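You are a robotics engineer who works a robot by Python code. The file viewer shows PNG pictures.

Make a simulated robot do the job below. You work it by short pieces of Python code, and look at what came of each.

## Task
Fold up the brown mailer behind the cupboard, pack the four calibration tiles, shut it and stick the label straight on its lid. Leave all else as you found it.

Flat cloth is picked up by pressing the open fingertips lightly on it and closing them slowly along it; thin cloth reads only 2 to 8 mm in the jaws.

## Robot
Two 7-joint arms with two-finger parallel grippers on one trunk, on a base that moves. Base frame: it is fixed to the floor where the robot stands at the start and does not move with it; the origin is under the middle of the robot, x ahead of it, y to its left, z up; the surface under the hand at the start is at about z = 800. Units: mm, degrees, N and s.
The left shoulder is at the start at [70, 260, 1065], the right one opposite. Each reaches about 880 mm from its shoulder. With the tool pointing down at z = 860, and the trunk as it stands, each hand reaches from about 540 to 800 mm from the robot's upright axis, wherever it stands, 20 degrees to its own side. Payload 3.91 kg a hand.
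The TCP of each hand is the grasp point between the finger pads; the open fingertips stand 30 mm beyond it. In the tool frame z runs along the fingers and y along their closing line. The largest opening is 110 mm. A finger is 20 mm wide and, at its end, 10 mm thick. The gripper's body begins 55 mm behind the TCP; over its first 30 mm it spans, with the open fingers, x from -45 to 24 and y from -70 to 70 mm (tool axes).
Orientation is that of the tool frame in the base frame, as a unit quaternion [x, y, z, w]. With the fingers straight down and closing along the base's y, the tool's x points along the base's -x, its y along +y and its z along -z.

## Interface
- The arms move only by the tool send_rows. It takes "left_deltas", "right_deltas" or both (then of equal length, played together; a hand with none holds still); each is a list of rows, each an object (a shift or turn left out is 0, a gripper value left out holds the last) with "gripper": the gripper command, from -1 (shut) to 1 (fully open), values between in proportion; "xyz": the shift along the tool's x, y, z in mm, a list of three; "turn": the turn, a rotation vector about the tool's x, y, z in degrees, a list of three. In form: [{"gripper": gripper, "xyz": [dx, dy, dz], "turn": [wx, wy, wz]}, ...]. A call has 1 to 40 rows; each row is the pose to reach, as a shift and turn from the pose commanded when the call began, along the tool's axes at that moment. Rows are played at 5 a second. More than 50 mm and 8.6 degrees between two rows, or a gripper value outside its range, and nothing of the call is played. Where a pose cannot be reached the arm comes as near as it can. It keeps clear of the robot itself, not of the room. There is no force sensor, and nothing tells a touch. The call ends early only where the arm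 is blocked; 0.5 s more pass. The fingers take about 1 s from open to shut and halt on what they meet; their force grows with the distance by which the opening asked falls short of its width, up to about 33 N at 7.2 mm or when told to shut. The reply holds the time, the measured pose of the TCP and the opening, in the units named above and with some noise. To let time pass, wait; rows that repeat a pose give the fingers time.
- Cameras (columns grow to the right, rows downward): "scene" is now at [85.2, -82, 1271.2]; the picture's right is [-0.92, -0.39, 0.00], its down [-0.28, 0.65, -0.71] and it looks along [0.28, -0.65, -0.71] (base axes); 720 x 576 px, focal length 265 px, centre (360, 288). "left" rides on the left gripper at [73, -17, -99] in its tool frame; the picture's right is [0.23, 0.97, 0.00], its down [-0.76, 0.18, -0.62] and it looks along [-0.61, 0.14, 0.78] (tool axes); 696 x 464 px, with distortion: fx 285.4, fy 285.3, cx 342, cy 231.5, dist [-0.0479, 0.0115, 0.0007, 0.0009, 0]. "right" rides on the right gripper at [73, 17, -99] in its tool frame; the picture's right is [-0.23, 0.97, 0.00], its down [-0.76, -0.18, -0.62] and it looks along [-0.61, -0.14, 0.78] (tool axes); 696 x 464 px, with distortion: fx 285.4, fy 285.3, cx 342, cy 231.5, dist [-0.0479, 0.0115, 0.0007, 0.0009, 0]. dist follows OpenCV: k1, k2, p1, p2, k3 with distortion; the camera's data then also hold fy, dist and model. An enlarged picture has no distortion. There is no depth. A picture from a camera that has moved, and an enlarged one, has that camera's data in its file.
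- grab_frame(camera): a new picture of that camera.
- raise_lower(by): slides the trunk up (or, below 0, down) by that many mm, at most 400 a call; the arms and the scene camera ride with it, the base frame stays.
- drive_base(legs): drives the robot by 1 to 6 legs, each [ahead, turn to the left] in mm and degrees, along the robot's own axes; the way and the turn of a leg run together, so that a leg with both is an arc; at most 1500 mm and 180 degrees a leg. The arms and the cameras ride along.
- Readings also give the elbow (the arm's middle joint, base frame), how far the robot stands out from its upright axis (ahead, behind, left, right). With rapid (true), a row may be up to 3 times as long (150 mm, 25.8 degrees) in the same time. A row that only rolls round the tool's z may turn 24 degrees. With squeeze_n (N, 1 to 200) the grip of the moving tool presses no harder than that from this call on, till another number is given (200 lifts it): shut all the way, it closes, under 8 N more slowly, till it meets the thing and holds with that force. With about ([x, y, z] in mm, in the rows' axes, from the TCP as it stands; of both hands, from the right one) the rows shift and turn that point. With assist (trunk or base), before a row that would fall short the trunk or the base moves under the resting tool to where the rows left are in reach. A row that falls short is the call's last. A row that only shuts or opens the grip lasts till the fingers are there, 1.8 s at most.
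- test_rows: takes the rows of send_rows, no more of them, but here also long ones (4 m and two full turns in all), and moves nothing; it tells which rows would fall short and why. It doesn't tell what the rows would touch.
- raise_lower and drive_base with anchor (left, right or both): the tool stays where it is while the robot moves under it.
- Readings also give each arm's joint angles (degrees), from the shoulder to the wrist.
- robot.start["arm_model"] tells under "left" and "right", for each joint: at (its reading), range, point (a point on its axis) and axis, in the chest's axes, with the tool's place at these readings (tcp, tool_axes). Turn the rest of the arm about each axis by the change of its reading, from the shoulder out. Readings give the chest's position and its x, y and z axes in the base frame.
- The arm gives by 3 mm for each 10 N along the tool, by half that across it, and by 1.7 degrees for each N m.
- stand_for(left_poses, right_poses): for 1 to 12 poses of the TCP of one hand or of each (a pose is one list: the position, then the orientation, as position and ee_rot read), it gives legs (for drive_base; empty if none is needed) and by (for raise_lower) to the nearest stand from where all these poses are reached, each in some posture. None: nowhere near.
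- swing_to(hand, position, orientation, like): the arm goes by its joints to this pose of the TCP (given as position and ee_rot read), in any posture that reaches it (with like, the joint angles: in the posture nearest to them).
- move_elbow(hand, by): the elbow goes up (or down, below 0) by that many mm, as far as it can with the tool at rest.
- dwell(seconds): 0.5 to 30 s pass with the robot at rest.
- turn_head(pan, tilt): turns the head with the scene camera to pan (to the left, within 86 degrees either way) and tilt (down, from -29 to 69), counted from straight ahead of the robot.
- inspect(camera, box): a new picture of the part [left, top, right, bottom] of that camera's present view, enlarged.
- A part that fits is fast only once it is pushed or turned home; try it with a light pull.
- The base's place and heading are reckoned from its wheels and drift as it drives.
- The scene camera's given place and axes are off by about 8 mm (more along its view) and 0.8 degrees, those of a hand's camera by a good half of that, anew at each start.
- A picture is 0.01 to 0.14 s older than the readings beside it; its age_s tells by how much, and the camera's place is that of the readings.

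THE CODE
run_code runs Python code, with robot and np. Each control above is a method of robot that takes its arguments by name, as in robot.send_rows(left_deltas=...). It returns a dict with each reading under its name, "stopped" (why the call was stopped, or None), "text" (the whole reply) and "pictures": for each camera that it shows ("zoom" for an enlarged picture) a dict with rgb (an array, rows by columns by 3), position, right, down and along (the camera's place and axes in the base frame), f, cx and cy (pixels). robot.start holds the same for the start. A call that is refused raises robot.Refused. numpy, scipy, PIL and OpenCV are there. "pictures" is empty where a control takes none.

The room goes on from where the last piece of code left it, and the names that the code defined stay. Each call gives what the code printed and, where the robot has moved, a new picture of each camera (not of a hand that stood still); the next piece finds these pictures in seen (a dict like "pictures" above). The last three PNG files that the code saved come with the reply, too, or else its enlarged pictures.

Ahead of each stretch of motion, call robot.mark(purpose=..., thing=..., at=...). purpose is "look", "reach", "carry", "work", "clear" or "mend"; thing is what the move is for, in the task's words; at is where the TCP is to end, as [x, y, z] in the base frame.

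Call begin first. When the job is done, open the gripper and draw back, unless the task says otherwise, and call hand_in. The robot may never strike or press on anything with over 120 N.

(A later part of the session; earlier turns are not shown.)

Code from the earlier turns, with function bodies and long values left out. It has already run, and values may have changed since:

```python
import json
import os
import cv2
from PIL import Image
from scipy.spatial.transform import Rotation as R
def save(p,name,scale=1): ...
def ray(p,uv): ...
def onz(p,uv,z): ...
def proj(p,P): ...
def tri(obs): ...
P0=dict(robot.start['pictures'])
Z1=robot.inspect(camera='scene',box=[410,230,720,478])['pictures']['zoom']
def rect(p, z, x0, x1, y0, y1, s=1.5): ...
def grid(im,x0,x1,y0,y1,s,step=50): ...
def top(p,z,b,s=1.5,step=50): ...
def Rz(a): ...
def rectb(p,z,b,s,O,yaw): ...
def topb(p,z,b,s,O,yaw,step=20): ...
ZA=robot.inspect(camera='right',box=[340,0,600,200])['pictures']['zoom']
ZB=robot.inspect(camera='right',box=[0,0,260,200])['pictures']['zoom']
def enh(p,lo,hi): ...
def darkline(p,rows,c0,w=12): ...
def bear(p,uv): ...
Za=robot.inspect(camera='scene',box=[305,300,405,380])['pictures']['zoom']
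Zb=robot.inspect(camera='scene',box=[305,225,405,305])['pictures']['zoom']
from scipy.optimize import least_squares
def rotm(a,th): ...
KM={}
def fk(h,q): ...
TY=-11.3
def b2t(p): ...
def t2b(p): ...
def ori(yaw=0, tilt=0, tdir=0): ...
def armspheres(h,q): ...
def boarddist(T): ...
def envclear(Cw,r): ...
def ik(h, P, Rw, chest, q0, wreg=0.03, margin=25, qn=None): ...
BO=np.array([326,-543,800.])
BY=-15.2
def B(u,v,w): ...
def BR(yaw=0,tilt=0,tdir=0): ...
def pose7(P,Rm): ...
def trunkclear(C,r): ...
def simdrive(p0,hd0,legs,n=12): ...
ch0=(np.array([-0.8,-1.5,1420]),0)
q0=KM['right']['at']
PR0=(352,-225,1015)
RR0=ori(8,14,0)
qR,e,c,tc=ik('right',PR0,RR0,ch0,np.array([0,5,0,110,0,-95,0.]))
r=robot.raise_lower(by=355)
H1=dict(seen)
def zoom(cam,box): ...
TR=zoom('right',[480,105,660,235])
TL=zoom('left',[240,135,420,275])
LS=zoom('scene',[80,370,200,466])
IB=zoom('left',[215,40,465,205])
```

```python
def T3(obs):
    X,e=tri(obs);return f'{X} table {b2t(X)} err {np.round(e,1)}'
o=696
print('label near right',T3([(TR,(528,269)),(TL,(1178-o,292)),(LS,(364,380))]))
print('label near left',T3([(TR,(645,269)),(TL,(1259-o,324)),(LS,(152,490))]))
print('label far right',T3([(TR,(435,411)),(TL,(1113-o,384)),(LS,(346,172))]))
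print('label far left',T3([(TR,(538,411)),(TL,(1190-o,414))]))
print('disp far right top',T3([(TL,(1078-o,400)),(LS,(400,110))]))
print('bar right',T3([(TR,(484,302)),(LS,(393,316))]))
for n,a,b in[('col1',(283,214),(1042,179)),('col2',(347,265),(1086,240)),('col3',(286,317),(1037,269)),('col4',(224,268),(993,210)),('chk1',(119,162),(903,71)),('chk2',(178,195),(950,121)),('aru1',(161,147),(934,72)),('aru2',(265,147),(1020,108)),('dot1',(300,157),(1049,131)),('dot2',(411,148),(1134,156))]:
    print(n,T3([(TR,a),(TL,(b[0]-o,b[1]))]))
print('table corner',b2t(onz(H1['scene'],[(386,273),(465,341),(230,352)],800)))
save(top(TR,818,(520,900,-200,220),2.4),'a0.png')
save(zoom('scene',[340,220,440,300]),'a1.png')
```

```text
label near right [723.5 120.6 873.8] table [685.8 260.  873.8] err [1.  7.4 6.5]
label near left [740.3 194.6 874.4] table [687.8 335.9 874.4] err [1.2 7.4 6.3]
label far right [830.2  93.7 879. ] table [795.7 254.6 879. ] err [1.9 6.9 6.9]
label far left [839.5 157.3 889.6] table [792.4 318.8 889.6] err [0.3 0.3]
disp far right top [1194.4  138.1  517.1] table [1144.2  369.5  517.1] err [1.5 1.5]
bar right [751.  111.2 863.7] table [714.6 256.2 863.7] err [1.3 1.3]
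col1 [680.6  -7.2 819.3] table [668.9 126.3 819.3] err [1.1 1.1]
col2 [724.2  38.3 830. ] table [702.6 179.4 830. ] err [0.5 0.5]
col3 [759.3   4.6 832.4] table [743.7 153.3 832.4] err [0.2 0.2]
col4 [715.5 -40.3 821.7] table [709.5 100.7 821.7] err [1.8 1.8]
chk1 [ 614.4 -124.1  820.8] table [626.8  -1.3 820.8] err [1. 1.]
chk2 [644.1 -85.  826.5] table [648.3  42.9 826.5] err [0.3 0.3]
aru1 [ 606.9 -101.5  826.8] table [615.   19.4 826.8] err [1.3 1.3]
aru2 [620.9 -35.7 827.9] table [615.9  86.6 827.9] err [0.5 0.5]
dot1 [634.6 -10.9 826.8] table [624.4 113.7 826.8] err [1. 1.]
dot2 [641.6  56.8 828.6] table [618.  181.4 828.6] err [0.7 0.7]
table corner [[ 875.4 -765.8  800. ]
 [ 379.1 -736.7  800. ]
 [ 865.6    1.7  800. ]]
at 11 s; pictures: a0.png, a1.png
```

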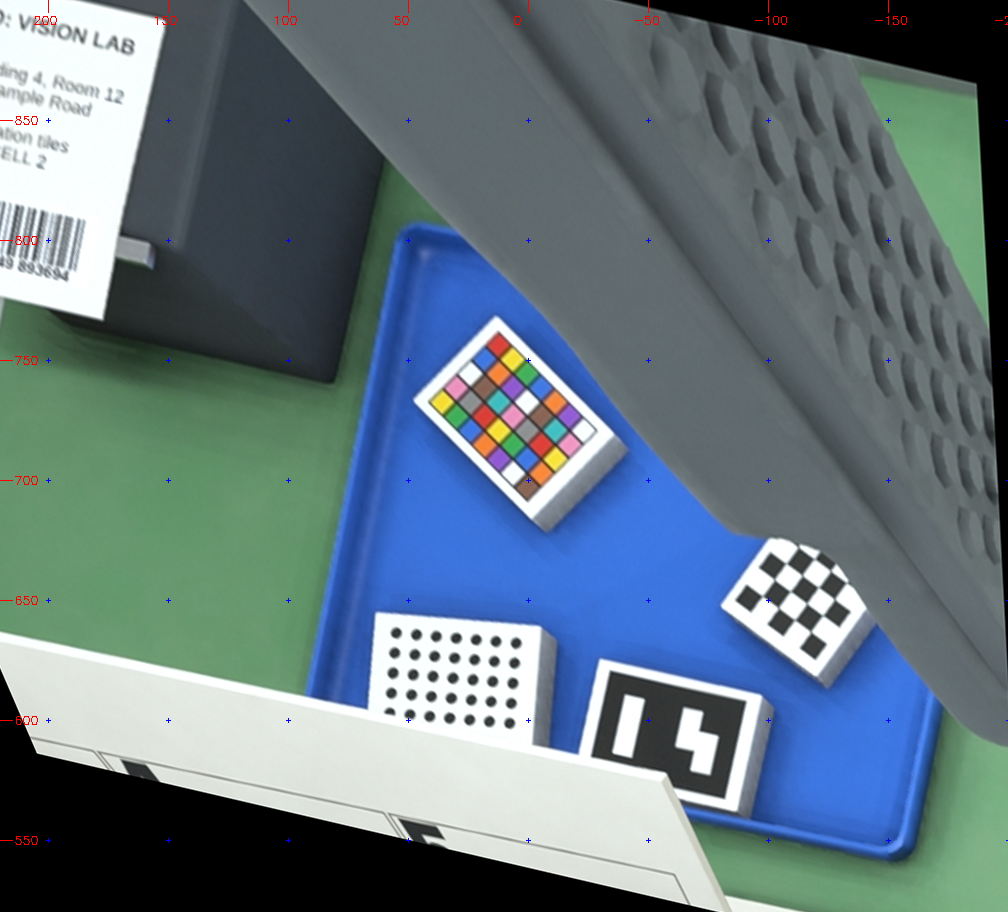

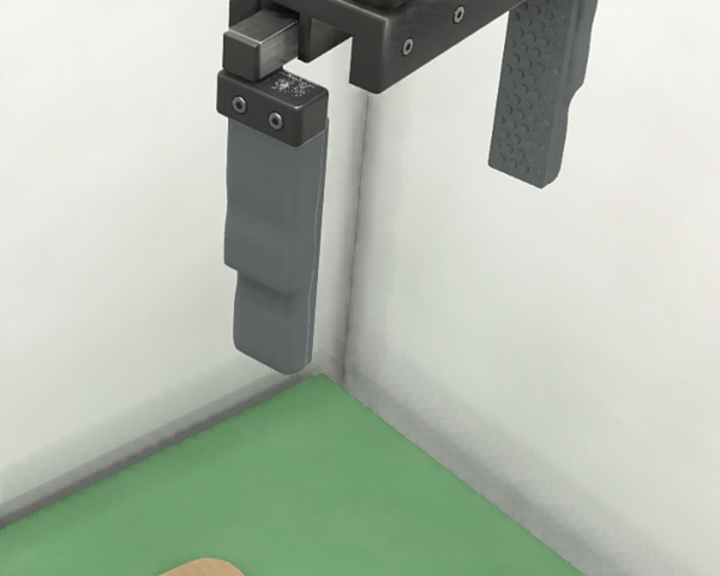

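```python
def quat(Rm): return [float(x) for x in R.from_matrix(Rm).as_quat()]
def fl(v): return [float(x) for x in v]
robot.mark(purpose='reach',thing='brown mailer',at=fl(PR0))
r=robot.swing_to(hand='right',position=fl(PR0),orientation=quat(RR0),like=fl(qR));print(r['text'])
```

```text
Traceback (most recent call last):
  File "code23", line 5, in <module>
    r=robot.swing_to(hand='right',position=fl(PR0),orientation=quat(RR0),like=fl(qR));print(r['text'])
Refused: it found no way there; nothing moved
at 11 s; pictures: scene
```

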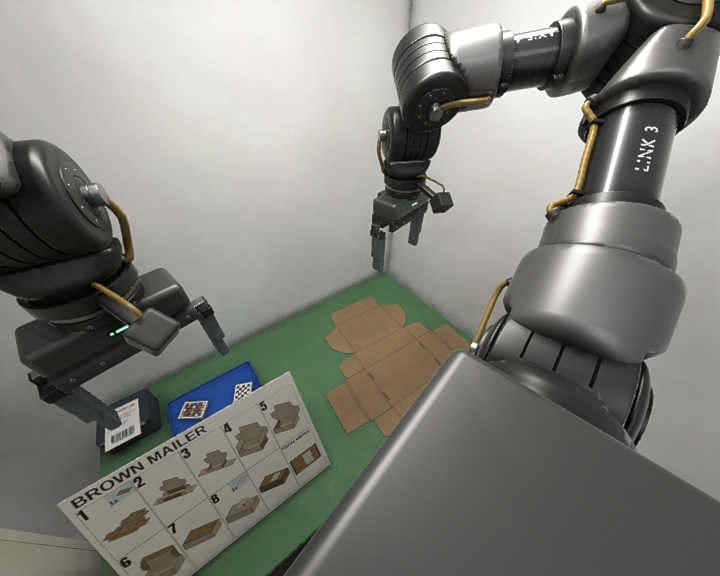

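```python
for P,o in [((375,-255,1010),(5,28,0)),((385,-300,1000),(0,30,0)),((420,-340,1000),(0,35,0))]:
    qR,e,c,tc=ik('right',P,ori(*o),ch0,np.array([0,15,0,110,0,-90,0.]));print(P,qR,e,c,tc)
    cl=[envclear(armspheres('right',q0+(qR-q0)*f)[0]+ch0[0],armspheres('right',q0)[1]).min() for f in np.linspace(0,1,9)];print(np.array(cl))
    try:
        robot.mark(purpose='reach',thing='brown mailer',at=fl(P))
        r=robot.swing_to(hand='right',position=fl(P),orientation=quat(ori(*o)),like=fl(qR));print(r['text']);break
    except robot.Refused as ex: print(ex)
```

```text
(375, -255, 1010) [-14.2   6.   -6.3 135.3   3.3 -92.8   0.5] 0.003235864139375586 73.30024841025678 65.05043857410683
[149.3  99.   71.9  69.9  93.4 140.5 116.9  80.6  73.3]
it found no way there; nothing moved
(385, -300, 1000) [-12.9  -2.3   2.1 132.5  27.8 -89.5 -31. ] 0.009579708132860788 75.99687485993057 19.85692362735432
[149.3  96.4  70.1  72.5 103.5 160.6 168.3 118.2  76. ]
it found no way there; nothing moved
(420, -340, 1000) [ -1.   -2.9   3.8 126.1  75.8 -89.8 -80.6] 0.06922417176622225 83.80573890054367 16.622922352193626
[149.3  95.6  69.7  73.9 107.7 168.6 219.2 169.1  83.8]
it found no way there; nothing moved
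at 11 s; pictures: scene
```

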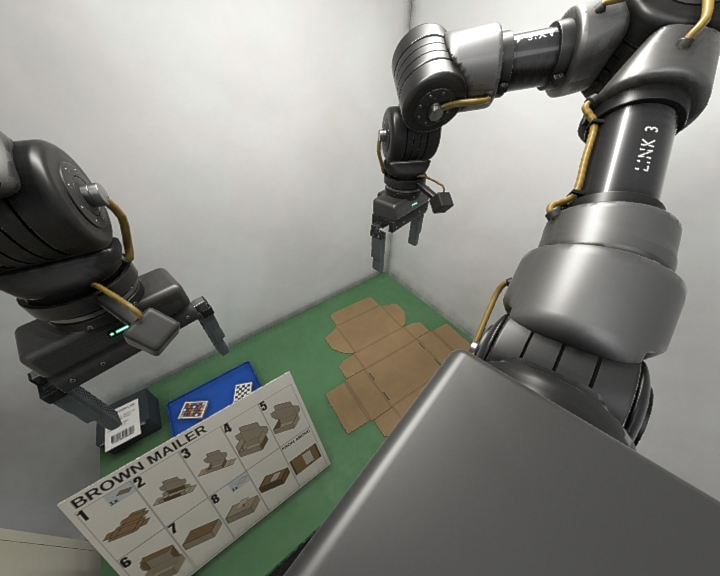

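```python
from scipy.spatial.transform import Slerp
last=r if isinstance(r,dict) and 'left_position' in r else None
def meas(h,rr=None):
    rr=rr or last
    return np.array(rr[h+'_position'],float),R.from_quat(rr[h+'_ee_rot']).as_matrix()
cmd={h:meas(h) for h in('left','right')}
def torows(h,poses,base=None):
    P0_,R0_=base or cmd[h];out=[]
    for ps in poses:
        row={'xyz':fl(R0_.T@(np.array(ps[0])-P0_)),'turn':fl(np.degrees(R.from_matrix(R0_.T@ps[1]).as_rotvec()))}
        if len(ps)>2 and ps[2] is not None: row['gripper']=float(np.clip(ps[2]/55-1,-1,1))
        out.append(row)
    return out
def test(h,poses,base=None): return robot.test_rows(**{h+'_deltas':torows(h,poses,base)})['text']
qR,e,c,tc=ik('right',(375,-255,1010),ori(5,28,0),ch0,np.array([0,15,0,110,0,-90,0.]))
path=[]
for f in np.linspace(0,1,21)[1:]:
    p,Rt,_,_=fk('right',q0+(qR-q0)*f);path.append((p+[0,0.8,1420],Rt))
for p,Rt in path[::3]: print(p,Rt[:,2].round(2).tolist(),Rt[:,0].round(2).tolist())
print(test('right',path))
print(test('right',[(np.array([375,-255,1010]),ori(5,28,0))]))
print(test('right',[(np.array([400,-350,1000]),ori(0,0,0))]))
print(test('right',[(np.array([400,-350,1100]),ori(0,60,0))]))
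print(robot.stand_for(right_poses=[pose7((375,-255,1010),ori(5,28,0))])['text'])
```

```text
[ 371.6 -450.6 1320.5] [0.1, 0.07, -0.99] [-0.99, -0.12, -0.1]
[ 419.7 -433.3 1255.8] [0.39, 0.27, -0.88] [-0.82, -0.33, -0.46]
[ 458.8 -411.5 1212.5] [0.65, 0.34, -0.68] [-0.58, -0.35, -0.74]
[ 480.5 -398.7 1177.1] [0.83, 0.24, -0.5] [-0.42, -0.31, -0.85]
[ 477.6 -388.7 1132.3] [0.89, 0.03, -0.46] [-0.44, -0.26, -0.86]
[ 447.6 -358.8 1074. ] [0.79, -0.12, -0.6] [-0.61, -0.17, -0.77]
[ 395.8 -287.  1020.8] [0.56, -0.07, -0.82] [-0.83, -0.09, -0.56]
every row is in reach
right hand would fall short: row 1 (row 1: joint 2, 4 at its end (1 is at the shoulder); short by 232.0 mm and 17.0 degrees; another posture of the arm reaches the last pose; with assist the robot looks for a place from which the rows are in reach)
right hand would fall short: row 1 (row 1: joint 1, 2 at its end (1 is at the shoulder); short by 44.0 mm and 0.0 degrees; another posture of the arm reaches the last pose; with assist the robot looks for a place from which the rows are in reach)
right hand would fall short: row 1 (row 1: joint 4 at its end (1 is at the shoulder); short by 180.0 mm and 40.0 degrees; another posture of the arm reaches the last pose; with assist the robot looks for a place from which the rows are in reach)
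legs: []
by: 0.0
at 11 s; pictures: scene
```

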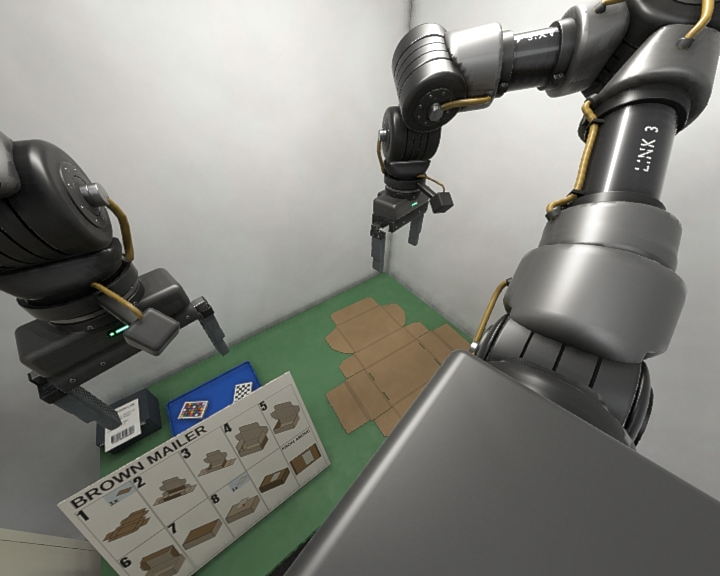

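```python
def jac(h,q):
    p,Rt,pts,axs=fk(h,q);return np.vstack([np.cross(axs,p-pts).T,axs.T*200]),p,Rt
def track(h,q,poses,chest,sub=4):
    q=np.array(q,float);Rc=Rz(chest[1]);out=[];m=KM[h]
    for ps in poses:
        Pc=(np.asarray(ps[0])-chest[0])@Rc;Rl=Rc.T@ps[1]
        for it in range(30):
            J,p,Rt=jac(h,q);e=np.concatenate([Pc-p,R.from_matrix(Rl@Rt.T).as_rotvec()*200])
            if np.linalg.norm(e)<0.1:break
            e*=min(1,12/np.linalg.norm(e));free=np.ones(7,bool)
            for k in range(3):
                Jf=J*free;dq=np.degrees(Jf.T@np.linalg.solve(Jf@Jf.T+25*np.eye(6),e))
                bad=((q+dq>m['hi'])|(q+dq<m['lo']))&free
                if not bad.any():break
                free&=~bad
            q=np.clip(q+dq,m['lo'],m['hi'])
        C,r_,p,Rt=armspheres(h,q)
        out.append((q.copy(),np.linalg.norm(Pc-p),envclear(C@Rc.T+chest[0],r_).min(0),trunkclear(C,r_)[1:].min(),C[3]@Rc.T+chest[0]))
    return out
for o_ in track('right',q0,path,ch0)[1::2]: print(o_[0],round(o_[1],1),o_[2],round(o_[3]),o_[4])
```

```text
[-10.8 113.2  19.5 128.1 -66.4  19.8 127.8] 0.0 [107.7 369.2 669.5 354.4 539.4] 203 [ 127.4 -605.  1570.7]
[-12.4 101.2  17.9 128.9 -58.9   7.1 113.7] 0.0 [ 80.2 349.5 677.7 315.8 479.7] 217 [ 115.6 -630.7 1494.9]
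[-15.5  90.8  16.1 129.8 -48.9  -5.4  99.6] 0.0 [ 68.6 338.  681.2 276.5 419.5] 222 [ 101.4 -639.7 1425.5]
[-17.4  85.8   6.9 130.6 -30.9 -17.9  85.7] 0.0 [ 67.2 334.7 668.2 238.  369.5] 222 [  91.3 -639.1 1388.2]
[-11.7  75.3  -3.5 131.4 -21.  -30.5  71.4] 0.0 [ 76.7 339.5 651.1 201.4 328.5] 215 [  79.5 -627.  1318.3]
[-11.5  62.5  -6.  132.1 -14.4 -43.1  56.9] 0.0 [104.5 351.6 632.5 166.3 293.9] 198 [  63.9 -595.5 1239.9]
[-11.8  49.5  -7.9 132.9  -7.4 -55.6  42.1] 0.0 [149.6 370.2 611.1 131.8 264.4] 171 [  48.3 -546.5 1170.2]
[-12.5  35.3  -8.7 133.7  -0.3 -68.1  25.7] 0.0 [215.1 393.9 583.4  98.5 241.5] 139 [  31.8 -476.3 1109.4]
[-13.4  17.6  -2.5 134.5  -9.4 -80.5  18.4] 0.0 [311.9 421.4 546.2  73.9 227.9] 96 [  15.5 -374.4 1061.6]
[-13.9   7.1  -7.6 135.2   3.3 -92.8   2.1] 0.0 [379.3 451.5 498.4  72.3 228.6] 68 [   8.6 -304.2 1047.7]
at 11 s; pictures: none, as the robot has not moved
```

```python
def brief(rr):
    for h in('left','right'):
        P,Rm=meas(h,rr);dP=P-cmd[h][0];dR=np.degrees(R.from_matrix(Rm@cmd[h][1].T).as_rotvec())
        print(f"{h}: P{P} box{(P-BO)@Rz(BY)} err{dP@Rz(BY)} rot{dR@Rz(BY)} open {rr[h+'_opening']} q{np.array(rr[h+'_joint angles']).round().astype(int).tolist()} elbowT{b2t(rr[h+'_elbow']).round()}")
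    print('t',rr['t'],'chest',rr['chest position'],'base',rr['robot x, y, heading'],'stopped',rr['stopped'])
    extra=[l for l in rr['text'].split('\n') if not l.startswith(('t:','left_','right_','trunk travel','robot x','stands','chest','head'))]
    if extra: print(extra)
PIC={}
def go(left=None,right=None,quiet=False,**kw):
    global last
    n=max(len(left or []),len(right or []));a={}
    for h,ps in(('left',left),('right',right)):
        if ps: ps=list(ps)+[ps[-1]]*(n-len(ps));a[h+'_deltas']=torows(h,ps)
    rr=robot.send_rows(**a,**kw);last=rr
    for h,ps in(('left',left),('right',right)):
        if ps: cmd[h]=(np.array(ps[-1][0],float),ps[-1][1])
    PIC.update(rr['pictures'])
    if not quiet or rr['stopped']: brief(rr)
    if rr['stopped']: raise RuntimeError('stopped: '+str(rr['stopped']))
    return rr
robot.mark(purpose='reach',thing='brown mailer',at=fl(path[-1][0]))
r=go(right=path)
print(list(r['pictures']))
```

```text
Traceback (most recent call last):
  File "code27", line 23, in <module>
    r=go(right=path)
  File "code27", line 15, in go
    rr=robot.send_rows(**a,**kw);last=rr
Refused: row 1 steps farther than a row can; nothing moved
at 11 s; pictures: scene
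```

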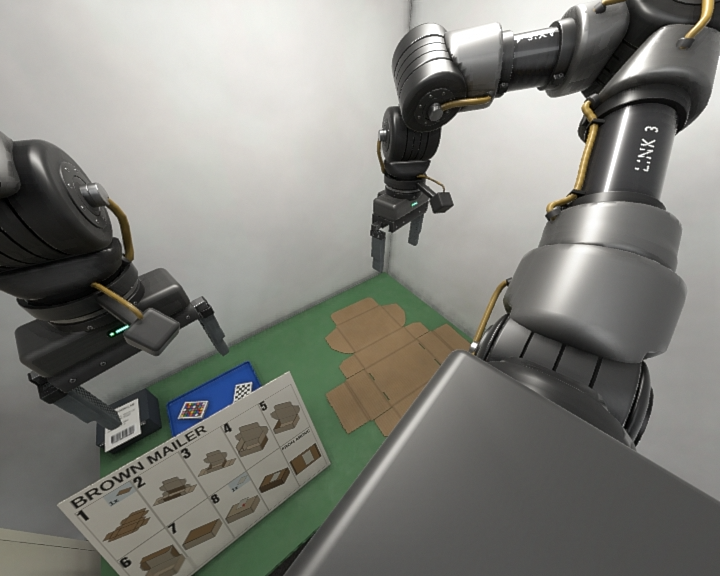

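```python
print(cmd['right'][0])
def steps(h,poses):
    pr=cmd[h];o=[]
    for ps in poses:
        o.append((np.linalg.norm(np.array(ps[0])-pr[0]),np.degrees(R.from_matrix(pr[1].T@ps[1]).magnitude())));pr=ps
    return np.max(o,0)
path=[]
for f in np.linspace(0,1,27)[1:]:
    p,Rt,_,_=fk('right',q0+(qR-q0)*f);path.append((p+[0,0.8,1420],Rt))
print(steps('right',path))
assert steps('right',path)[1]<8.5 and abs(cmd['right'][0][2]-1346)<2
r=go(right=path)
print(list(r['pictures']))
```

```text
[ 355.3 -453.7 1346.1]
[32.   7.9]
left: P[ 385.3  -43.2 1365.7] box[-73.8 497.9 565.7] err[ 1.5 -0.9  0.6] rot[0. 0. 0.] open 110.1 q[123, -4, -86, 102, -84, 32, -161] elbowT[ 338.  275. 1626.]
right: P[ 374.  -251.8 1010.7] box[-30.  293.6 210.7] err[-2.   0.4  0.7] rot[ 0.  -0.3 -0. ] open 109.9 q[-15, 3, -3, 136, -3, -93, 2] elbowT[  58. -274. 1044.]
t 16.5 chest [0.7, -1.4, 1419.6] base [-3.7, 1.4, -0.2] stopped None
["right joints allow a turn about the tool's z of: [170.0, -180.0]"]
[]
at 16 s; pictures: scene, right
```

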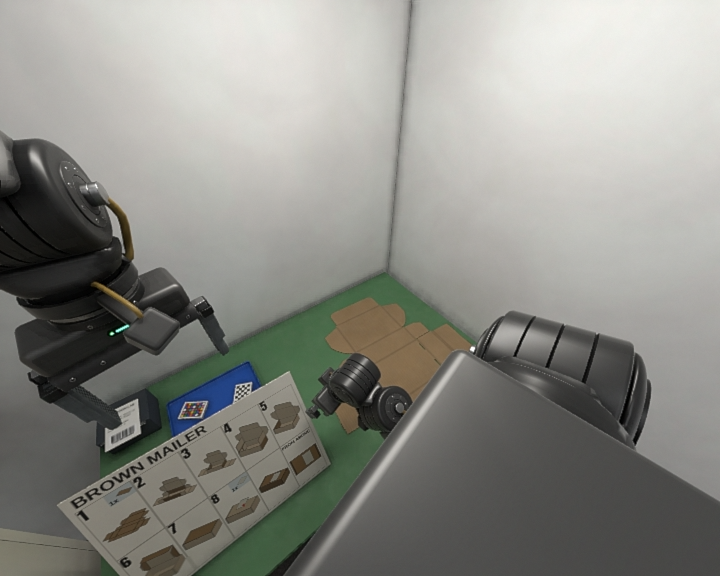

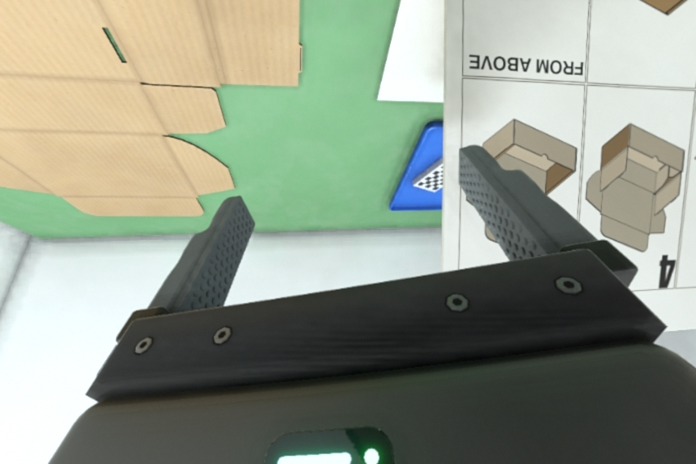

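```python
WALLY=-770
qRn=np.array(last['right_joint angles'])
for legs in ([[0,-122],[100,0],[235,90],[0,13]],[[0,-128],[70,0],[260,100],[0,9]],[[0,-130],[55,0],[280,111]],[[0,-125],[70,0],[250,92],[0,14]]):
  tr=simdrive([-3.7,1.4],-0.2,legs)
  mins=[]
  for p,hd in tr:
    row=[]
    for h,q in(('right',qRn),('left',KM['left']['at'])):
        C,r_,pp,Rt=armspheres(h,q)
        C=np.vstack([C,pp+Rt@[0,60,25],pp+Rt@[0,-60,25]]);r_=np.r_[r_,14,14]
        row.append(envclear(C@Rz(hd).T+[p[0],p[1],1420],r_).min(0))
    mins.append(np.concatenate(row))
  print(legs,np.min(mins,0));print(b2t([*tr[-1][0],0]),tr[-1][1]-TY)
```

```text
[[0, -122], [100, 0], [235, 90], [0, 13]] [  6.3 471.8 213.6  77.5 172.4 131.5 321.4  82.4 276.  526.9]
[  46.9 -286.     0. ] -7.899999999999931
[[0, -128], [70, 0], [260, 100], [0, 9]] [ 23.1 464.6 186.8  81.1 172.4 148.8 319.   83.8 276.3 526.9]
[  54.1 -271.9    0. ] -7.899999999999906
[[0, -130], [55, 0], [280, 111]] [ 39.7 442.4 178.2  82.3 172.4 163.7 315.   84.3 276.4 526.9]
[  76.3 -260.7    0. ] -7.900000000000045
[[0, -125], [70, 0], [250, 92], [0, 14]] [ 21.2 466.6 200.1  79.3 172.4 148.2 315.4  83.1 276.2 526.9]
[  52.1 -271.     0. ] -7.9000000000000306
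at 16 s; pictures: none, as the robot has not moved
```

```python
legs=[[-165,0],[0,-104],[355,84]]
tr=simdrive([-3.7,1.4],-0.2,legs,24)
mins=[]
for p,hd in tr:
    row=[]
    for h,q in(('right',qRn),('left',KM['left']['at'])):
        C,r_,pp,Rt=armspheres(h,q)
        C=np.vstack([C,pp+Rt@[0,60,25],pp+Rt@[0,-60,25]]);r_=np.r_[r_,14,14]
        row.append(envclear(C@Rz(hd).T+[p[0],p[1],1420],r_).min(0))
    mins.append(np.concatenate(row))
print(np.min(mins,0));print(b2t([*tr[-1][0],0]),tr[-1][1]-TY)
assert np.min(mins)>28
pe,he=tr[-1]
robot.mark(purpose='reach',thing='brown mailer',at=fl(Rz(he)@np.array([378,-253,1010])+[pe[0],pe[1],0]))
r=robot.drive_base(legs=legs);last=r;cmd={h:meas(h) for h in cmd};brief(r)
robot.mark(purpose='look',thing='brown mailer',at=fl(cmd['right'][0]))
r=robot.turn_head(pan=-12,tilt=60);last=r;brief(r)
```

```text
[ 35.4 437.7 365.2  20.8 172.4 180.9 350.2  36.4 274.7 526.9]
[  38.6 -282.6    0. ] -8.900000000000059
Traceback (most recent call last):
  File "code30", line 13, in <module>
    assert np.min(mins)>28
           ^^^^^^^^^^^^^^^
AssertionError
at 16 s; pictures: none, as the robot has not moved
```

```python
assert np.argmin(np.array(mins)[:,3])==0, np.array(mins)[:,3]
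pe,he=tr[-1]
robot.mark(purpose='reach',thing='brown mailer',at=fl(Rz(he)@np.array([378,-253,1010])+[pe[0],pe[1],0]))
r=robot.drive_base(legs=legs);last=r;cmd={h:meas(h) for h in cmd};brief(r)
robot.mark(purpose='look',thing='brown mailer',at=fl(cmd['right'][0]))
r=robot.turn_head(pan=-12,tilt=60);last=r;brief(r)
```

```text
left: P[ 344.6 -444.1 1364.6] box[ -8.  100.3 564.6] err[0. 0. 0.] rot[0. 0. 0.] open 110.1 q[123, -4, -86, 102, -84, 32, -161] elbowT[ 454. -123. 1626.]
right: P[ 269.  -639.5 1010.2] box[ -29.7 -108.1  210.2] err[0. 0. 0.] rot[0. 0. 0.] open 109.9 q[-14, 2, -3, 136, -2, -93, 0] elbowT[  17. -550. 1046.]
t 26.3 chest [-6.1, -281.8, 1419.4] base [-9.5, -283.1, -18.7] stopped None
['cut short: leg 3']
left: P[ 343.8 -443.9 1365.5] box[ -8.8 100.3 565.5] err[-0.8 -0.   0.9] rot[0. 0. 0.] open 110.1 q[123, -4, -86, 102, -84, 32, -161] elbowT[ 454. -123. 1626.]
right: P[ 268.5 -639.5 1010.4] box[ -30.2 -108.2  210.4] err[-0.5 -0.1  0.2] rot[-0.1 -0.1 -0.1] open 109.9 q[-14, 2, -3, 136, -2, -93, 0] elbowT[  17. -550. 1046.]
t 27.8 chest [-7.4, -280.3, 1420.1] base [-9.5, -283.1, -18.7] stopped None
at 28 s; pictures: scene, right, left
```

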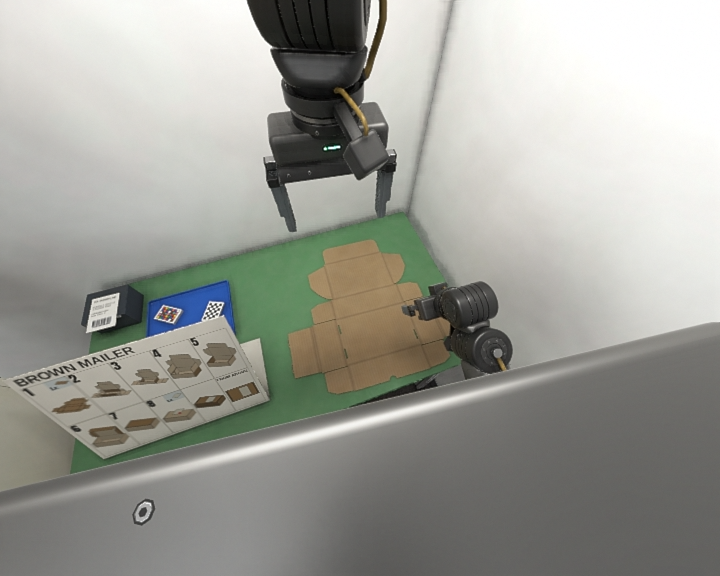

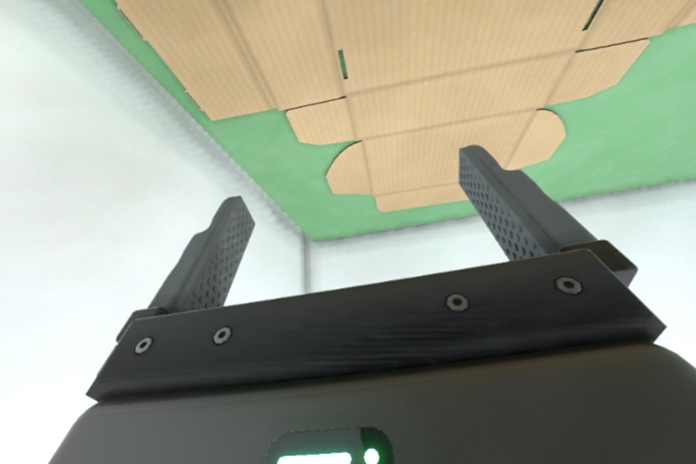

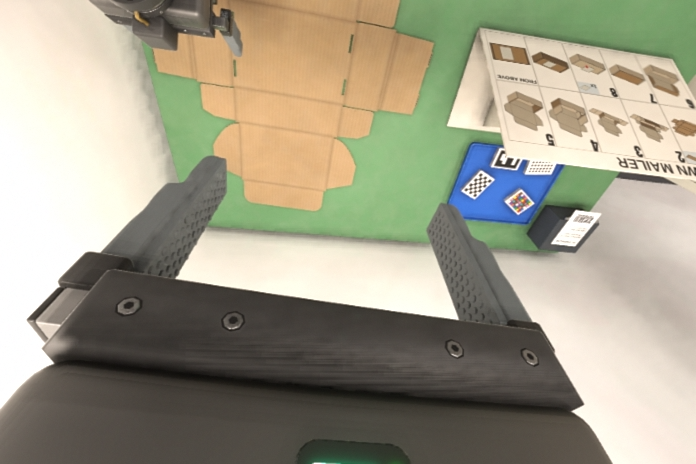

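```python
print(r['text']);print(os.listdir('pics')[:8],len(os.listdir('pics')))
D1=dict(seen)
D1z={'scene':zoom('scene',[270,230,480,400]),'left':zoom('left',[130,0,450,215])}
F={}
F['r1']=zoom('right',[190,180,300,254]);F['r2']=zoom('right',[420,130,530,204]);F['l1']=zoom('left',[160,140,270,214]);F['l2']=zoom('left',[390,185,500,259])
def marks(p,P,col=(255,0,0),im=None,sc=1):
    im=np.ascontiguousarray(np.asarray(p['rgb']).astype(np.uint8)).copy() if im is None else im
    for u,v in proj(p,P):
        if abs(u)<5000 and abs(v)<5000: cv2.drawMarker(im,(int(u*sc),int(v*sc)),col,cv2.MARKER_CROSS,9,1)
    return im
ims=[]
for k,h in(('r1','right'),('r2','right'),('l1','left'),('l2','left')):
    P,Rm=meas(h);pts=[P+Rm@[x,y,z] for x in(-10,10) for y in(-55,55,-65,65) for z in(30,)]
    ims.append(marks(F[k],pts));print(k,ims[-1].shape,proj(F[k],pts).round().tolist())
save(np.vstack([np.hstack(ims[:2]),np.hstack(ims[2:])]),'a0.png')
```

```text
t: 27.8
left_position: [343.8, -443.9, 1365.5]
left_ee_rot: [0.162, 0.987, 0.0, 0.001]
left_opening: 110.1
left_joint angles: [123.0, -4.0, -85.9, 102.2, -83.7, 32.4, -160.8]
left_elbow: [421.0, -209.6, 1625.5]
right_position: [268.5, -639.5, 1010.4]
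right_ee_rot: [0.117, 0.963, -0.048, 0.238]
right_opening: 109.9
right_joint angles: [-14.5, 2.2, -2.7, 135.5, -1.8, -92.8, 0.5]
right_elbow: [-90.9, -542.2, 1046.3]
trunk travel left (down, up): [-930.0, 10.0]
robot x, y, heading: [-9.5, -283.1, -18.7]
stands out: [462.0, 284.0, 323.0, 324.0]
chest position: [-7.4, -280.3, 1420.1]
chest axes: [[0.9473, -0.3204, -0.0001], [0.3204, 0.9473, 0.0001], [0.0, -0.0001, 1.0]]
head pan, tilt: [-12.0, 60.1]
['011_zoom.png', '001_scene.png', '014_left.png', '021_zoom.png', '014_right.json', '001_right.png', '028_right.json', '007_zoom.json'] 126
r1 (460, 696, 3) [[398.0, 278.0], [1610.0, 42.0], [299.0, 297.0], [1733.0, 18.0], [301.0, 98.0], [1611.0, -180.0], [195.0, 121.0], [1745.0, -208.0]]
r2 (460, 696, 3) [[-1006.0, 584.0], [184.0, 353.0], [-1103.0, 603.0], [305.0, 329.0], [-1102.0, 408.0], [185.0, 134.0], [-1205.0, 430.0], [317.0, 106.0]]
l1 (460, 696, 3) [[478.0, 306.0], [1681.0, 538.0], [356.0, 282.0], [1779.0, 557.0], [478.0, 87.0], [1778.0, 360.0], [345.0, 58.0], [1883.0, 383.0]]
l2 (460, 696, 3) [[-951.0, 25.0], [274.0, 262.0], [-1075.0, 1.0], [374.0, 281.0], [-952.0, -198.0], [372.0, 81.0], [-1087.0, -227.0], [479.0, 103.0]]
at 28 s; pictures: a0.png
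```

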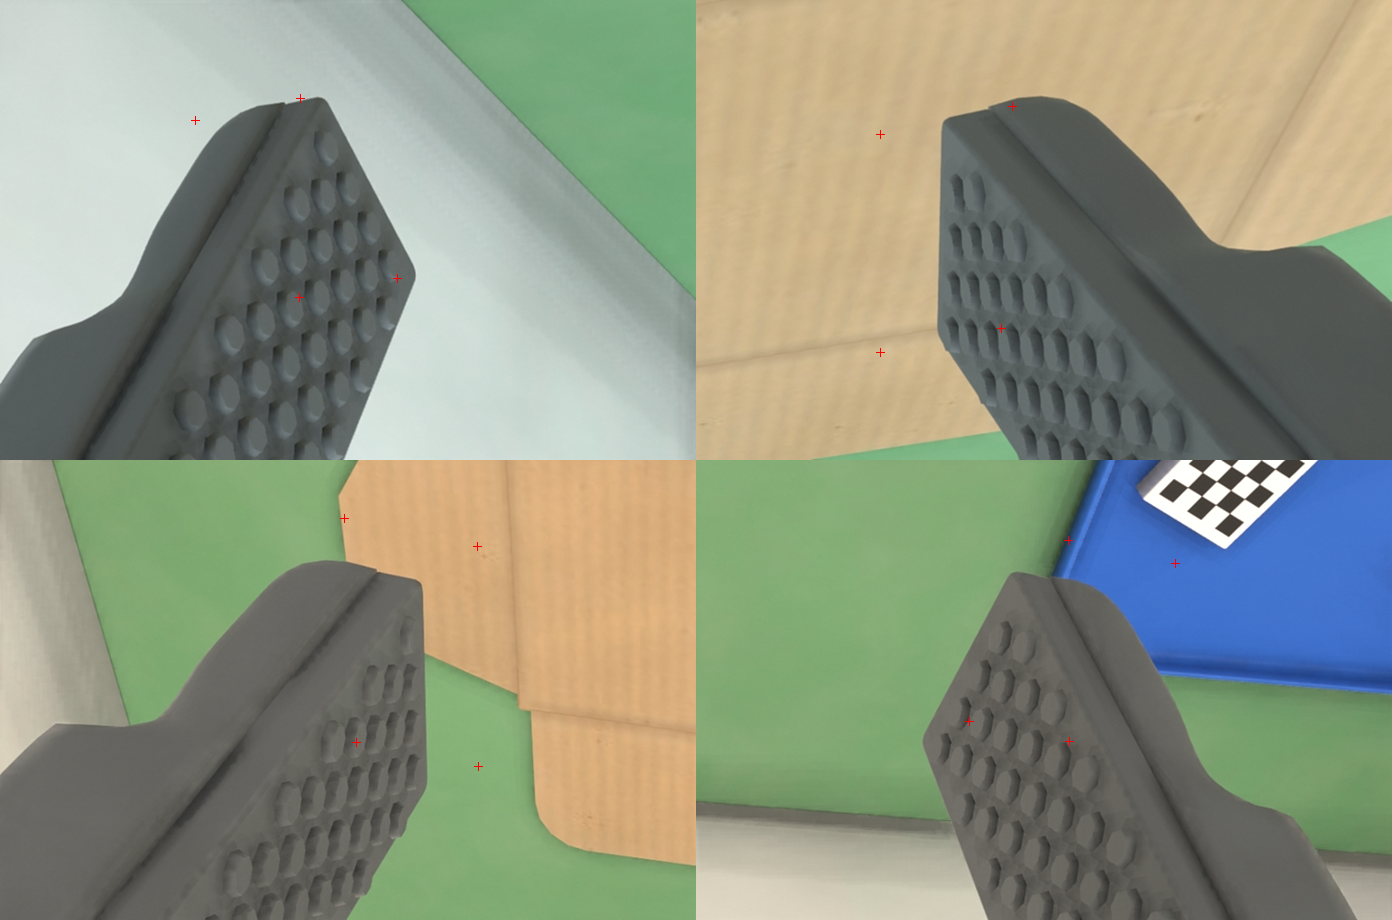

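```python
import glob
for f in sorted(glob.glob('pics/*right.json'))[:40]:
    j=json.load(open(f));print(f,j['position'],j['along'])
for i in range(3):
    g=robot.grab_frame(camera='right');p=g['pictures']['right'];print(p['position'],p['along'].round(4).tolist(),[k for k in g if k not in('pictures','text')],g['text'][:200])
```

```text
pics/000_right.json [282.5, -436.0, 1090.6] [0.6072, -0.1422, -0.7817]
pics/001_right.json [282.5, -436.0, 1090.6] [0.6072, -0.1422, -0.7817]
pics/009_right.json [282.5, -436.0, 1090.6] [0.6072, -0.1422, -0.7817]
pics/014_right.json [282.5, -436.0, 1090.6] [0.6072, -0.1422, -0.7817]
pics/018_right.json [282.5, -436.0, 1090.6] [0.6072, -0.1422, -0.7817]
pics/026_right.json [282.5, -436.0, 1090.6] [0.6072, -0.1422, -0.7817]
pics/028_right.json [282.0, -436.2, 1445.1] [0.6065, -0.1421, -0.7823]
pics/038_right.json [282.0, -436.2, 1445.1] [0.6065, -0.1421, -0.7823]
pics/042_right.json [282.0, -436.2, 1445.1] [0.6065, -0.1421, -0.7823]
pics/048_right.json [282.0, -436.2, 1445.1] [0.6065, -0.1421, -0.7823]
pics/050_right.json [282.0, -436.2, 1445.1] [0.6065, -0.1421, -0.7823]
pics/052_right.json [262.9, -240.3, 1061.7] [0.913, -0.0899, -0.398]
pics/055_right.json [164.6, -592.7, 1062.9] [0.8356, -0.3768, -0.3997]
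[ 164.6 -592.7 1062.9] [0.8356, -0.3768, -0.3997] ['stopped', 'taken'] taken
[ 164.6 -592.7 1062.9] [0.8356, -0.3768, -0.3997] ['stopped', 'taken'] taken
[ 164.6 -592.7 1062.9] [0.8356, -0.3768, -0.3997] ['stopped', 'taken'] taken
at 28 s; pictures: none, as the robot has not moved
```

```python
def loadpic(n):
    j=json.load(open(f'pics/{n}.json'));j={k:(np.array(v) if isinstance(v,list) else v) for k,v in j.items()};j['rgb']=np.array(Image.open(f'pics/{n}.png').convert('RGB'));return j
def camR(p):
    M=np.stack([p['right'],p['down'],p['along']],1);U,_,Vt=np.linalg.svd(M);return U@Vt
CAL={c:np.zeros(6) for c in('scene','left','right')}
def corr(p,c,cal=None):
    k=(CAL[c] if cal is None else cal);M=camR(p);M2=M@R.from_rotvec(np.radians(k[3:])).as_matrix()
    q=dict(p);q['position']=np.array(p['position'])+M@k[:3];q['right'],q['down'],q['along']=M2.T;return q
# outline segments (u,v)->(u,v) for the left half, by named dimensions
DIM=dict(tuck_u=371.5,tuck_v=105.5,df_u0=296,df_u1=272,df_v=176.5,ear_v=190.5,in_v=276.3,in_u0=74,in_u1=71.3,fr_u=151.5,slot_v0=112,slot_v1=117,slot_u0=25,slot_u1=56.5,out_u=78)
def segs(d):
    S=[((d['tuck_u'],0),(d['tuck_u'],82),(1,0)),((308,d['tuck_v']),(350,d['tuck_v']),(0,1)),((d['df_u0']-2,116),(d['df_u1']+2,171),(.94,.34)),((222,d['df_v']),(267,d['df_v']),(0,1)),
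       ((88,d['ear_v']),(130,d['ear_v']),(0,1)),((-88,d['ear_v']),(-130,d['ear_v']),(0,1)),((-20,d['in_v']),(20,d['in_v']),(0,1)),((60,d['in_v']),(68,d['in_v']),(0,1)),((-60,d['in_v']),(-68,d['in_v']),(0,1)),
       ((d['in_u0'],205),(d['in_u1'],272),(1,0)),((-d['in_u0'],205),(-d['in_u1'],272),(-1,0)),((-d['fr_u'],16),(-d['fr_u'],112),(-1,0))]
    for s in(1,-1):
        S+= [((s*29,d['slot_v0']),(s*53,d['slot_v0']),(0,1)),((s*29,d['slot_v1']),(s*53,d['slot_v1']),(0,-1))]
    out=[]
    for sg in(1,-1):
        for a,b,n in S: out.append((np.array([a[0],a[1]*sg,0.]),np.array([b[0],b[1]*sg,0.]),np.array([n[0],n[1]*sg,0.])))
    return out
def bw(P,pose): return np.asarray(P)@Rz(pose[2]).T+np.array([pose[0],pose[1],pose[3]])
def samp(im,uv):
    uv=(uv-PIXO).astype(np.float32);return cv2.remap(im,uv[None,:,0],uv[None,:,1],cv2.INTER_LINEAR)[0]
PIXO=0.0
def findedges(p,pose,d,rng):
    im=np.asarray(p['rgb']).astype(np.float32);H,W=im.shape[:2];res=[]
    for si,(a,b,n) in enumerate(segs(d)):
        L=np.linalg.norm(b-a);isslot=(si%16)>=12;rg=min(rng,2.4) if isslot else rng
        if isslot and rng>3: continue
        for f in np.linspace(0,1,max(2,int(L/10)+1)):
            ts=np.linspace(-rg,rg,61);Pw=bw(a+(b-a)*f+ts[:,None]*n,pose)
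            if ((Pw-p['position'])@p['along']).min()<50: continue
            uv=proj(p,Pw)
            if uv.min()<2 or uv[:,0].max()>W-3 or uv[:,1].max()>H-3: continue
            if np.linalg.norm(uv[0]-uv[-1])<3.0: continue
            c=samp(im,uv);ci=c[:6].mean(0);co=c[-4:].mean(0)
            if not(ci[0]>ci[1]*1.08 and ci[1]>ci[2]*1.08 and ci[0]>110): continue
            if not(co[1]>co[0]*1.1 and co[1]>co[2]*1.05): continue
            red=c[:,0];i0=np.argmin(red);lo=red[i0];th=(ci[0]+lo)/2
            k=np.where(red[:i0+1]<th)[0]
            if len(k)==0 or k[0]==0 or ci[0]-lo<25: continue
            k=k[0];w=(red[k-1]-th)/(red[k-1]-red[k]);res.append((si,f,uv[k-1]+(uv[k]-uv[k-1])*w))
    return res
views=[('scene',Z1,0),('scene',Za,0),('scene',Zb,0),('right',P0['right'],0),('right',ZA,0),('right',ZB,0),('left',P0['left'],0),('scene',H1['scene'],0),('right',H1['right'],0),('left',H1['left'],0),('right',loadpic('052_right'),0),('scene',D1z['scene'],1),('left',D1z['left'],1),('right',D1['right'],1)]
MNT={}
for h,sg in(('left',-1),('right',1)):
    Ms=[];ts=[]
    for rr,pp in((robot.start,P0[h]),(last,D1[h])):
        P,Rm=meas(h,rr);Ms.append(Rm.T@camR(pp));ts.append(Rm.T@(pp['position']-P))
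    MNT[h]=(np.array([73,17*sg,-99.]),R.from_matrix(np.array(Ms)).mean().as_matrix());print(h,ts,np.round(MNT[h][1],4).tolist())
def tcp_from(p,h):
    Rm=camR(p)@MNT[h][1].T;return np.array(p['position'])-Rm@MNT[h][0],Rm
fing=[('right',F['r1'],(-10,-55,30),(417,275)),('right',F['r1'],(10,-55,30),(322,96)),('right',F['r2'],(-10,55,30),(241,335)),('right',F['r2'],(10,55,30),(247,118)),
('left',F['l1'],(-10,-55,30),(427,324)),('left',F['l1'],(10,-55,30),(422,121)),('left',F['l2'],(-10,55,30),(226,282)),('left',F['l2'],(10,55,30),(319,111))]
keys=list(DIM);x=np.concatenate([np.zeros(18),[326,-543,-15.2,326,-543,-15.2,803],[DIM[k] for k in keys],[10,30]]);x0=x.copy()
def unpack(x): return {c:x[6*i:6*i+6] for i,c in enumerate(('scene','left','right'))},[np.r_[x[18:21],x[24]],np.r_[x[21:24],x[24]]],dict(zip(keys,x[25:25+len(keys)]))
for rng in(14,8,4,3):
    cal,bp,d=unpack(x);E=[findedges(corr(p,c,cal[c]),bp[k],d,rng) for c,p,k in views]
    def resid(x):
        cal,bp,d=unpack(x);S=segs(d);out=[]
        for (c,p,k),e in zip(views,E):
            if not e: continue
            pc=corr(p,c,cal[c]);Pw=onz(pc,[t[2] for t in e],bp[k][3]);Pb=(Pw-[bp[k][0],bp[k][1],bp[k][3]])@Rz(bp[k][2])
            A=np.array([S[t[0]][0] for t in e]);Dv=np.array([S[t[0]][1] for t in e])-A;Dv/=np.linalg.norm(Dv,axis=1,keepdims=True)
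            sig=0.25+0.35*np.linalg.norm(Pw-pc['position'],axis=1)/p['f']
            out.append(np.cross(Dv,Pb-A)[:,2]/sig)
        for h,p,pt,uv in fing:
            P,Rm=tcp_from(p,h);out.append((proj(corr(p,h,cal[h]),P+Rm@[pt[0]/10*x[-2],pt[1],x[-1]])[0]-uv)/2)
        out.append(x[:18]/np.r_[[6,6,9,.6,.6,.6],[4,4,5,.4,.4,.4],[4,4,5,.4,.4,.4]]);out.append((x[25:-2]-x0[25:-2])/3);out.append((x[-2:]-x0[-2:])/0.3)
        return np.concatenate(out)
    s=least_squares(resid,x,loss='soft_l1',x_scale=1);x=s.x
    print(rng,[len(e) for e in E],np.sqrt(np.mean(s.fun**2)))
cal,bp,d=unpack(x);print({c:v.round(2).tolist() for c,v in cal.items()});print([b.round(2).tolist() for b in bp]);print({k:round(v,1) for k,v in d.items()},x[-2:])
```

```text
left [array([ 73.7, -16.5, -99.3]), array([ 73.9, -17.9, -98.2])] [[0.2259, -0.763, -0.6056], [0.9741, 0.1768, 0.1407], [-0.0003, -0.6218, 0.7832]]
right [array([  72.2,   16.7, -100.4]), array([ 74.1,  17.6, -99.7])] [[-0.2277, -0.7608, -0.6078], [0.9737, -0.1783, -0.1416], [-0.0006, -0.624, 0.7814]]
14 [126, 29, 40, 33, 11, 12, 9, 101, 95, 58, 61, 96, 89, 61] 1.0163168328216008
8 [129, 29, 41, 39, 18, 13, 11, 77, 97, 59, 53, 109, 91, 66] 0.7317415530134362
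4 [130, 30, 45, 42, 19, 13, 16, 0, 30, 44, 26, 109, 91, 39] 0.7050936600033932
3 [130, 41, 49, 61, 32, 25, 17, 0, 14, 3, 30, 127, 109, 42] 0.5992326300286536
{'scene': [0.09, 0.66, 2.48, 0.02, 0.29, 0.28], 'left': [3.24, -3.97, -2.5, -0.32, 0.36, 0.15], 'right': [-3.33, 0.74, 2.8, 0.51, 0.06, 0.14]}
[[324.7, -545.62, -15.56, 799.9], [331.13, -538.8, -15.16, 799.9]]
{'tuck_u': np.float64(371.3), 'tuck_v': np.float64(105.3), 'df_u0': np.float64(295.6), 'df_u1': np.float64(272.0), 'df_v': np.float64(176.0), 'ear_v': np.float64(190.4), 'in_v': np.float64(276.4), 'in_u0': np.float64(73.9), 'in_u1': np.float64(71.3), 'fr_u': np.float64(151.9), 'slot_v0': np.float64(112.3), 'slot_v1': np.float64(116.8), 'slot_u0': np.float64(25.0), 'slot_u1': np.float64(56.5), 'out_u': np.float64(78.0)} [ 9.6 29.8]
at 28 s; pictures: none, as the robot has not moved
```

```python
CAL=cal;DIM=d
BO=np.array([331.1,-538.8,797.0]);BY=-15.16
def chest():
    ax=np.array(last['chest axes']);x_,y_,hd=last['robot x, y, heading']
    return (np.array([x_+3*np.cos(np.radians(hd)),y_-2.5,last['chest position'][2]]),np.degrees(np.arctan2(ax[0][1],ax[0][0])))
def Q(h): return np.array(last[h+'_joint angles'],float)
def chest():
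    ax=np.array(last['chest axes']);return (np.array(last['chest position'],float),np.degrees(np.arctan2(ax[0][1],ax[0][0])))
def PB(P,Rb,g=None): return (B(*P),Rz(BY)@Rb,g)
def tipPB(tip,Rb,off,g=None): return PB(np.array(tip,float)-Rb@np.array(off,float),Rb,g)
def toB(P): return (np.asarray(P)-BO)@Rz(BY)
def show(h,poses,every=1,q=None):
    tr=track(h,Q(h) if q is None else q,poses,chest())
    for i,o_ in enumerate(tr):
        if i%every==every-1 or i==len(tr)-1: print(h[0],i,toB(poses[i][0]).round(),o_[0].round().astype(int).tolist(),'e',round(o_[1],1),'clr',o_[2].round().astype(int).tolist(),'trunk',round(o_[3]))
    return tr[-1][0]
ch=chest()
RH=ori(-25,30,-25)
hold=tipPB((-22,52,3),RH,(10,0,30))
hov=tipPB((-22,52,60),RH,(10,0,30))
qL,e,c,tc=ik('left',hov[0],hov[1],ch,np.array([0,0,-40,100,0,-80,20.]));print(qL,e,c,tc)
ql0=Q('left');pathL=[]
for f in np.linspace(0,1,39)[1:]:
    p,Rt,_,_=fk('left',ql0+(qL-ql0)*f);pathL.append((Rz(ch[1])@p+ch[0],Rz(ch[1])@Rt))
print(steps('left',pathL));show('left',pathL,3);print(test('left',pathL))
```

```text
[ 18.3   1.5 -81.7  90.3  31.3 -74.7  30.7] 0.004191961337134026 99.34311891768905 37.857742437078954
[33.5 10. ]
l 2 [ -9.  48. 532.] [114, -4, -84, 101, -76, 23, -146] e 0.0 clr [295, 316, 386, 383, 567] trunk 72
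l 5 [-10.   1. 504.] [104, -3, -82, 100, -69, 14, -132] e 0.0 clr [270, 295, 386, 361, 527] trunk 83
l 8 [ -9. -42. 484.] [95, -3, -80, 99, -62, 5, -117] e 0.0 clr [243, 284, 386, 302, 495] trunk 89
l 11 [ -4. -78. 469.] [85, -3, -77, 97, -55, -4, -104] e 0.0 clr [220, 283, 386, 239, 474] trunk 89
l 14 [   8. -105.  456.] [75, -3, -74, 96, -48, -13, -90] e 0.1 clr [211, 293, 385, 174, 442] trunk 84
l 17 [  26. -121.  439.] [64, -3, -71, 96, -41, -22, -78] e 0.0 clr [219, 315, 384, 110, 379] trunk 73
l 20 [  47. -124.  413.] [53, -4, -67, 95, -32, -30, -67] e 0.0 clr [209, 325, 384, 54, 318] trunk 55
l 23 [  67. -115.  375.] [42, -4, -64, 94, -22, -38, -57] e 0.0 clr [210, 318, 383, 29, 264] trunk 35
l 26 [ 79. -94. 326.] [31, -6, -60, 94, -10, -45, -49] e 0.0 clr [227, 336, 383, 55, 220] trunk 20
l 29 [ 77. -62. 265.] [20, -8, -58, 93, 6, -50, -42] e 0.0 clr [255, 365, 384, 96, 191] trunk 15
l 32 [ 57. -22. 198.] [11, -10, -57, 91, 24, -54, -36] e 0.1 clr [269, 377, 386, 142, 170] trunk -36
l 35 [ 14.  23. 132.] [2, -12, -55, 89, 42, -57, -30] e 0.0 clr [289, 414, 389, 189, 126] trunk -72
l 37 [-28.  55.  91.] [-3, -15, -53, 87, 54, -58, -26] e 0.0 clr [307, 453, 392, 210, 106] trunk -85
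left hand would fall short: row 24 (row 24: joint 2 at its end (1 is at the shoulder); short by 11.0 mm and 239.0 degrees; another posture of the arm reaches the last pose; with assist the robot looks for a place from which the rows are in reach)
at 28 s; pictures: scene
```

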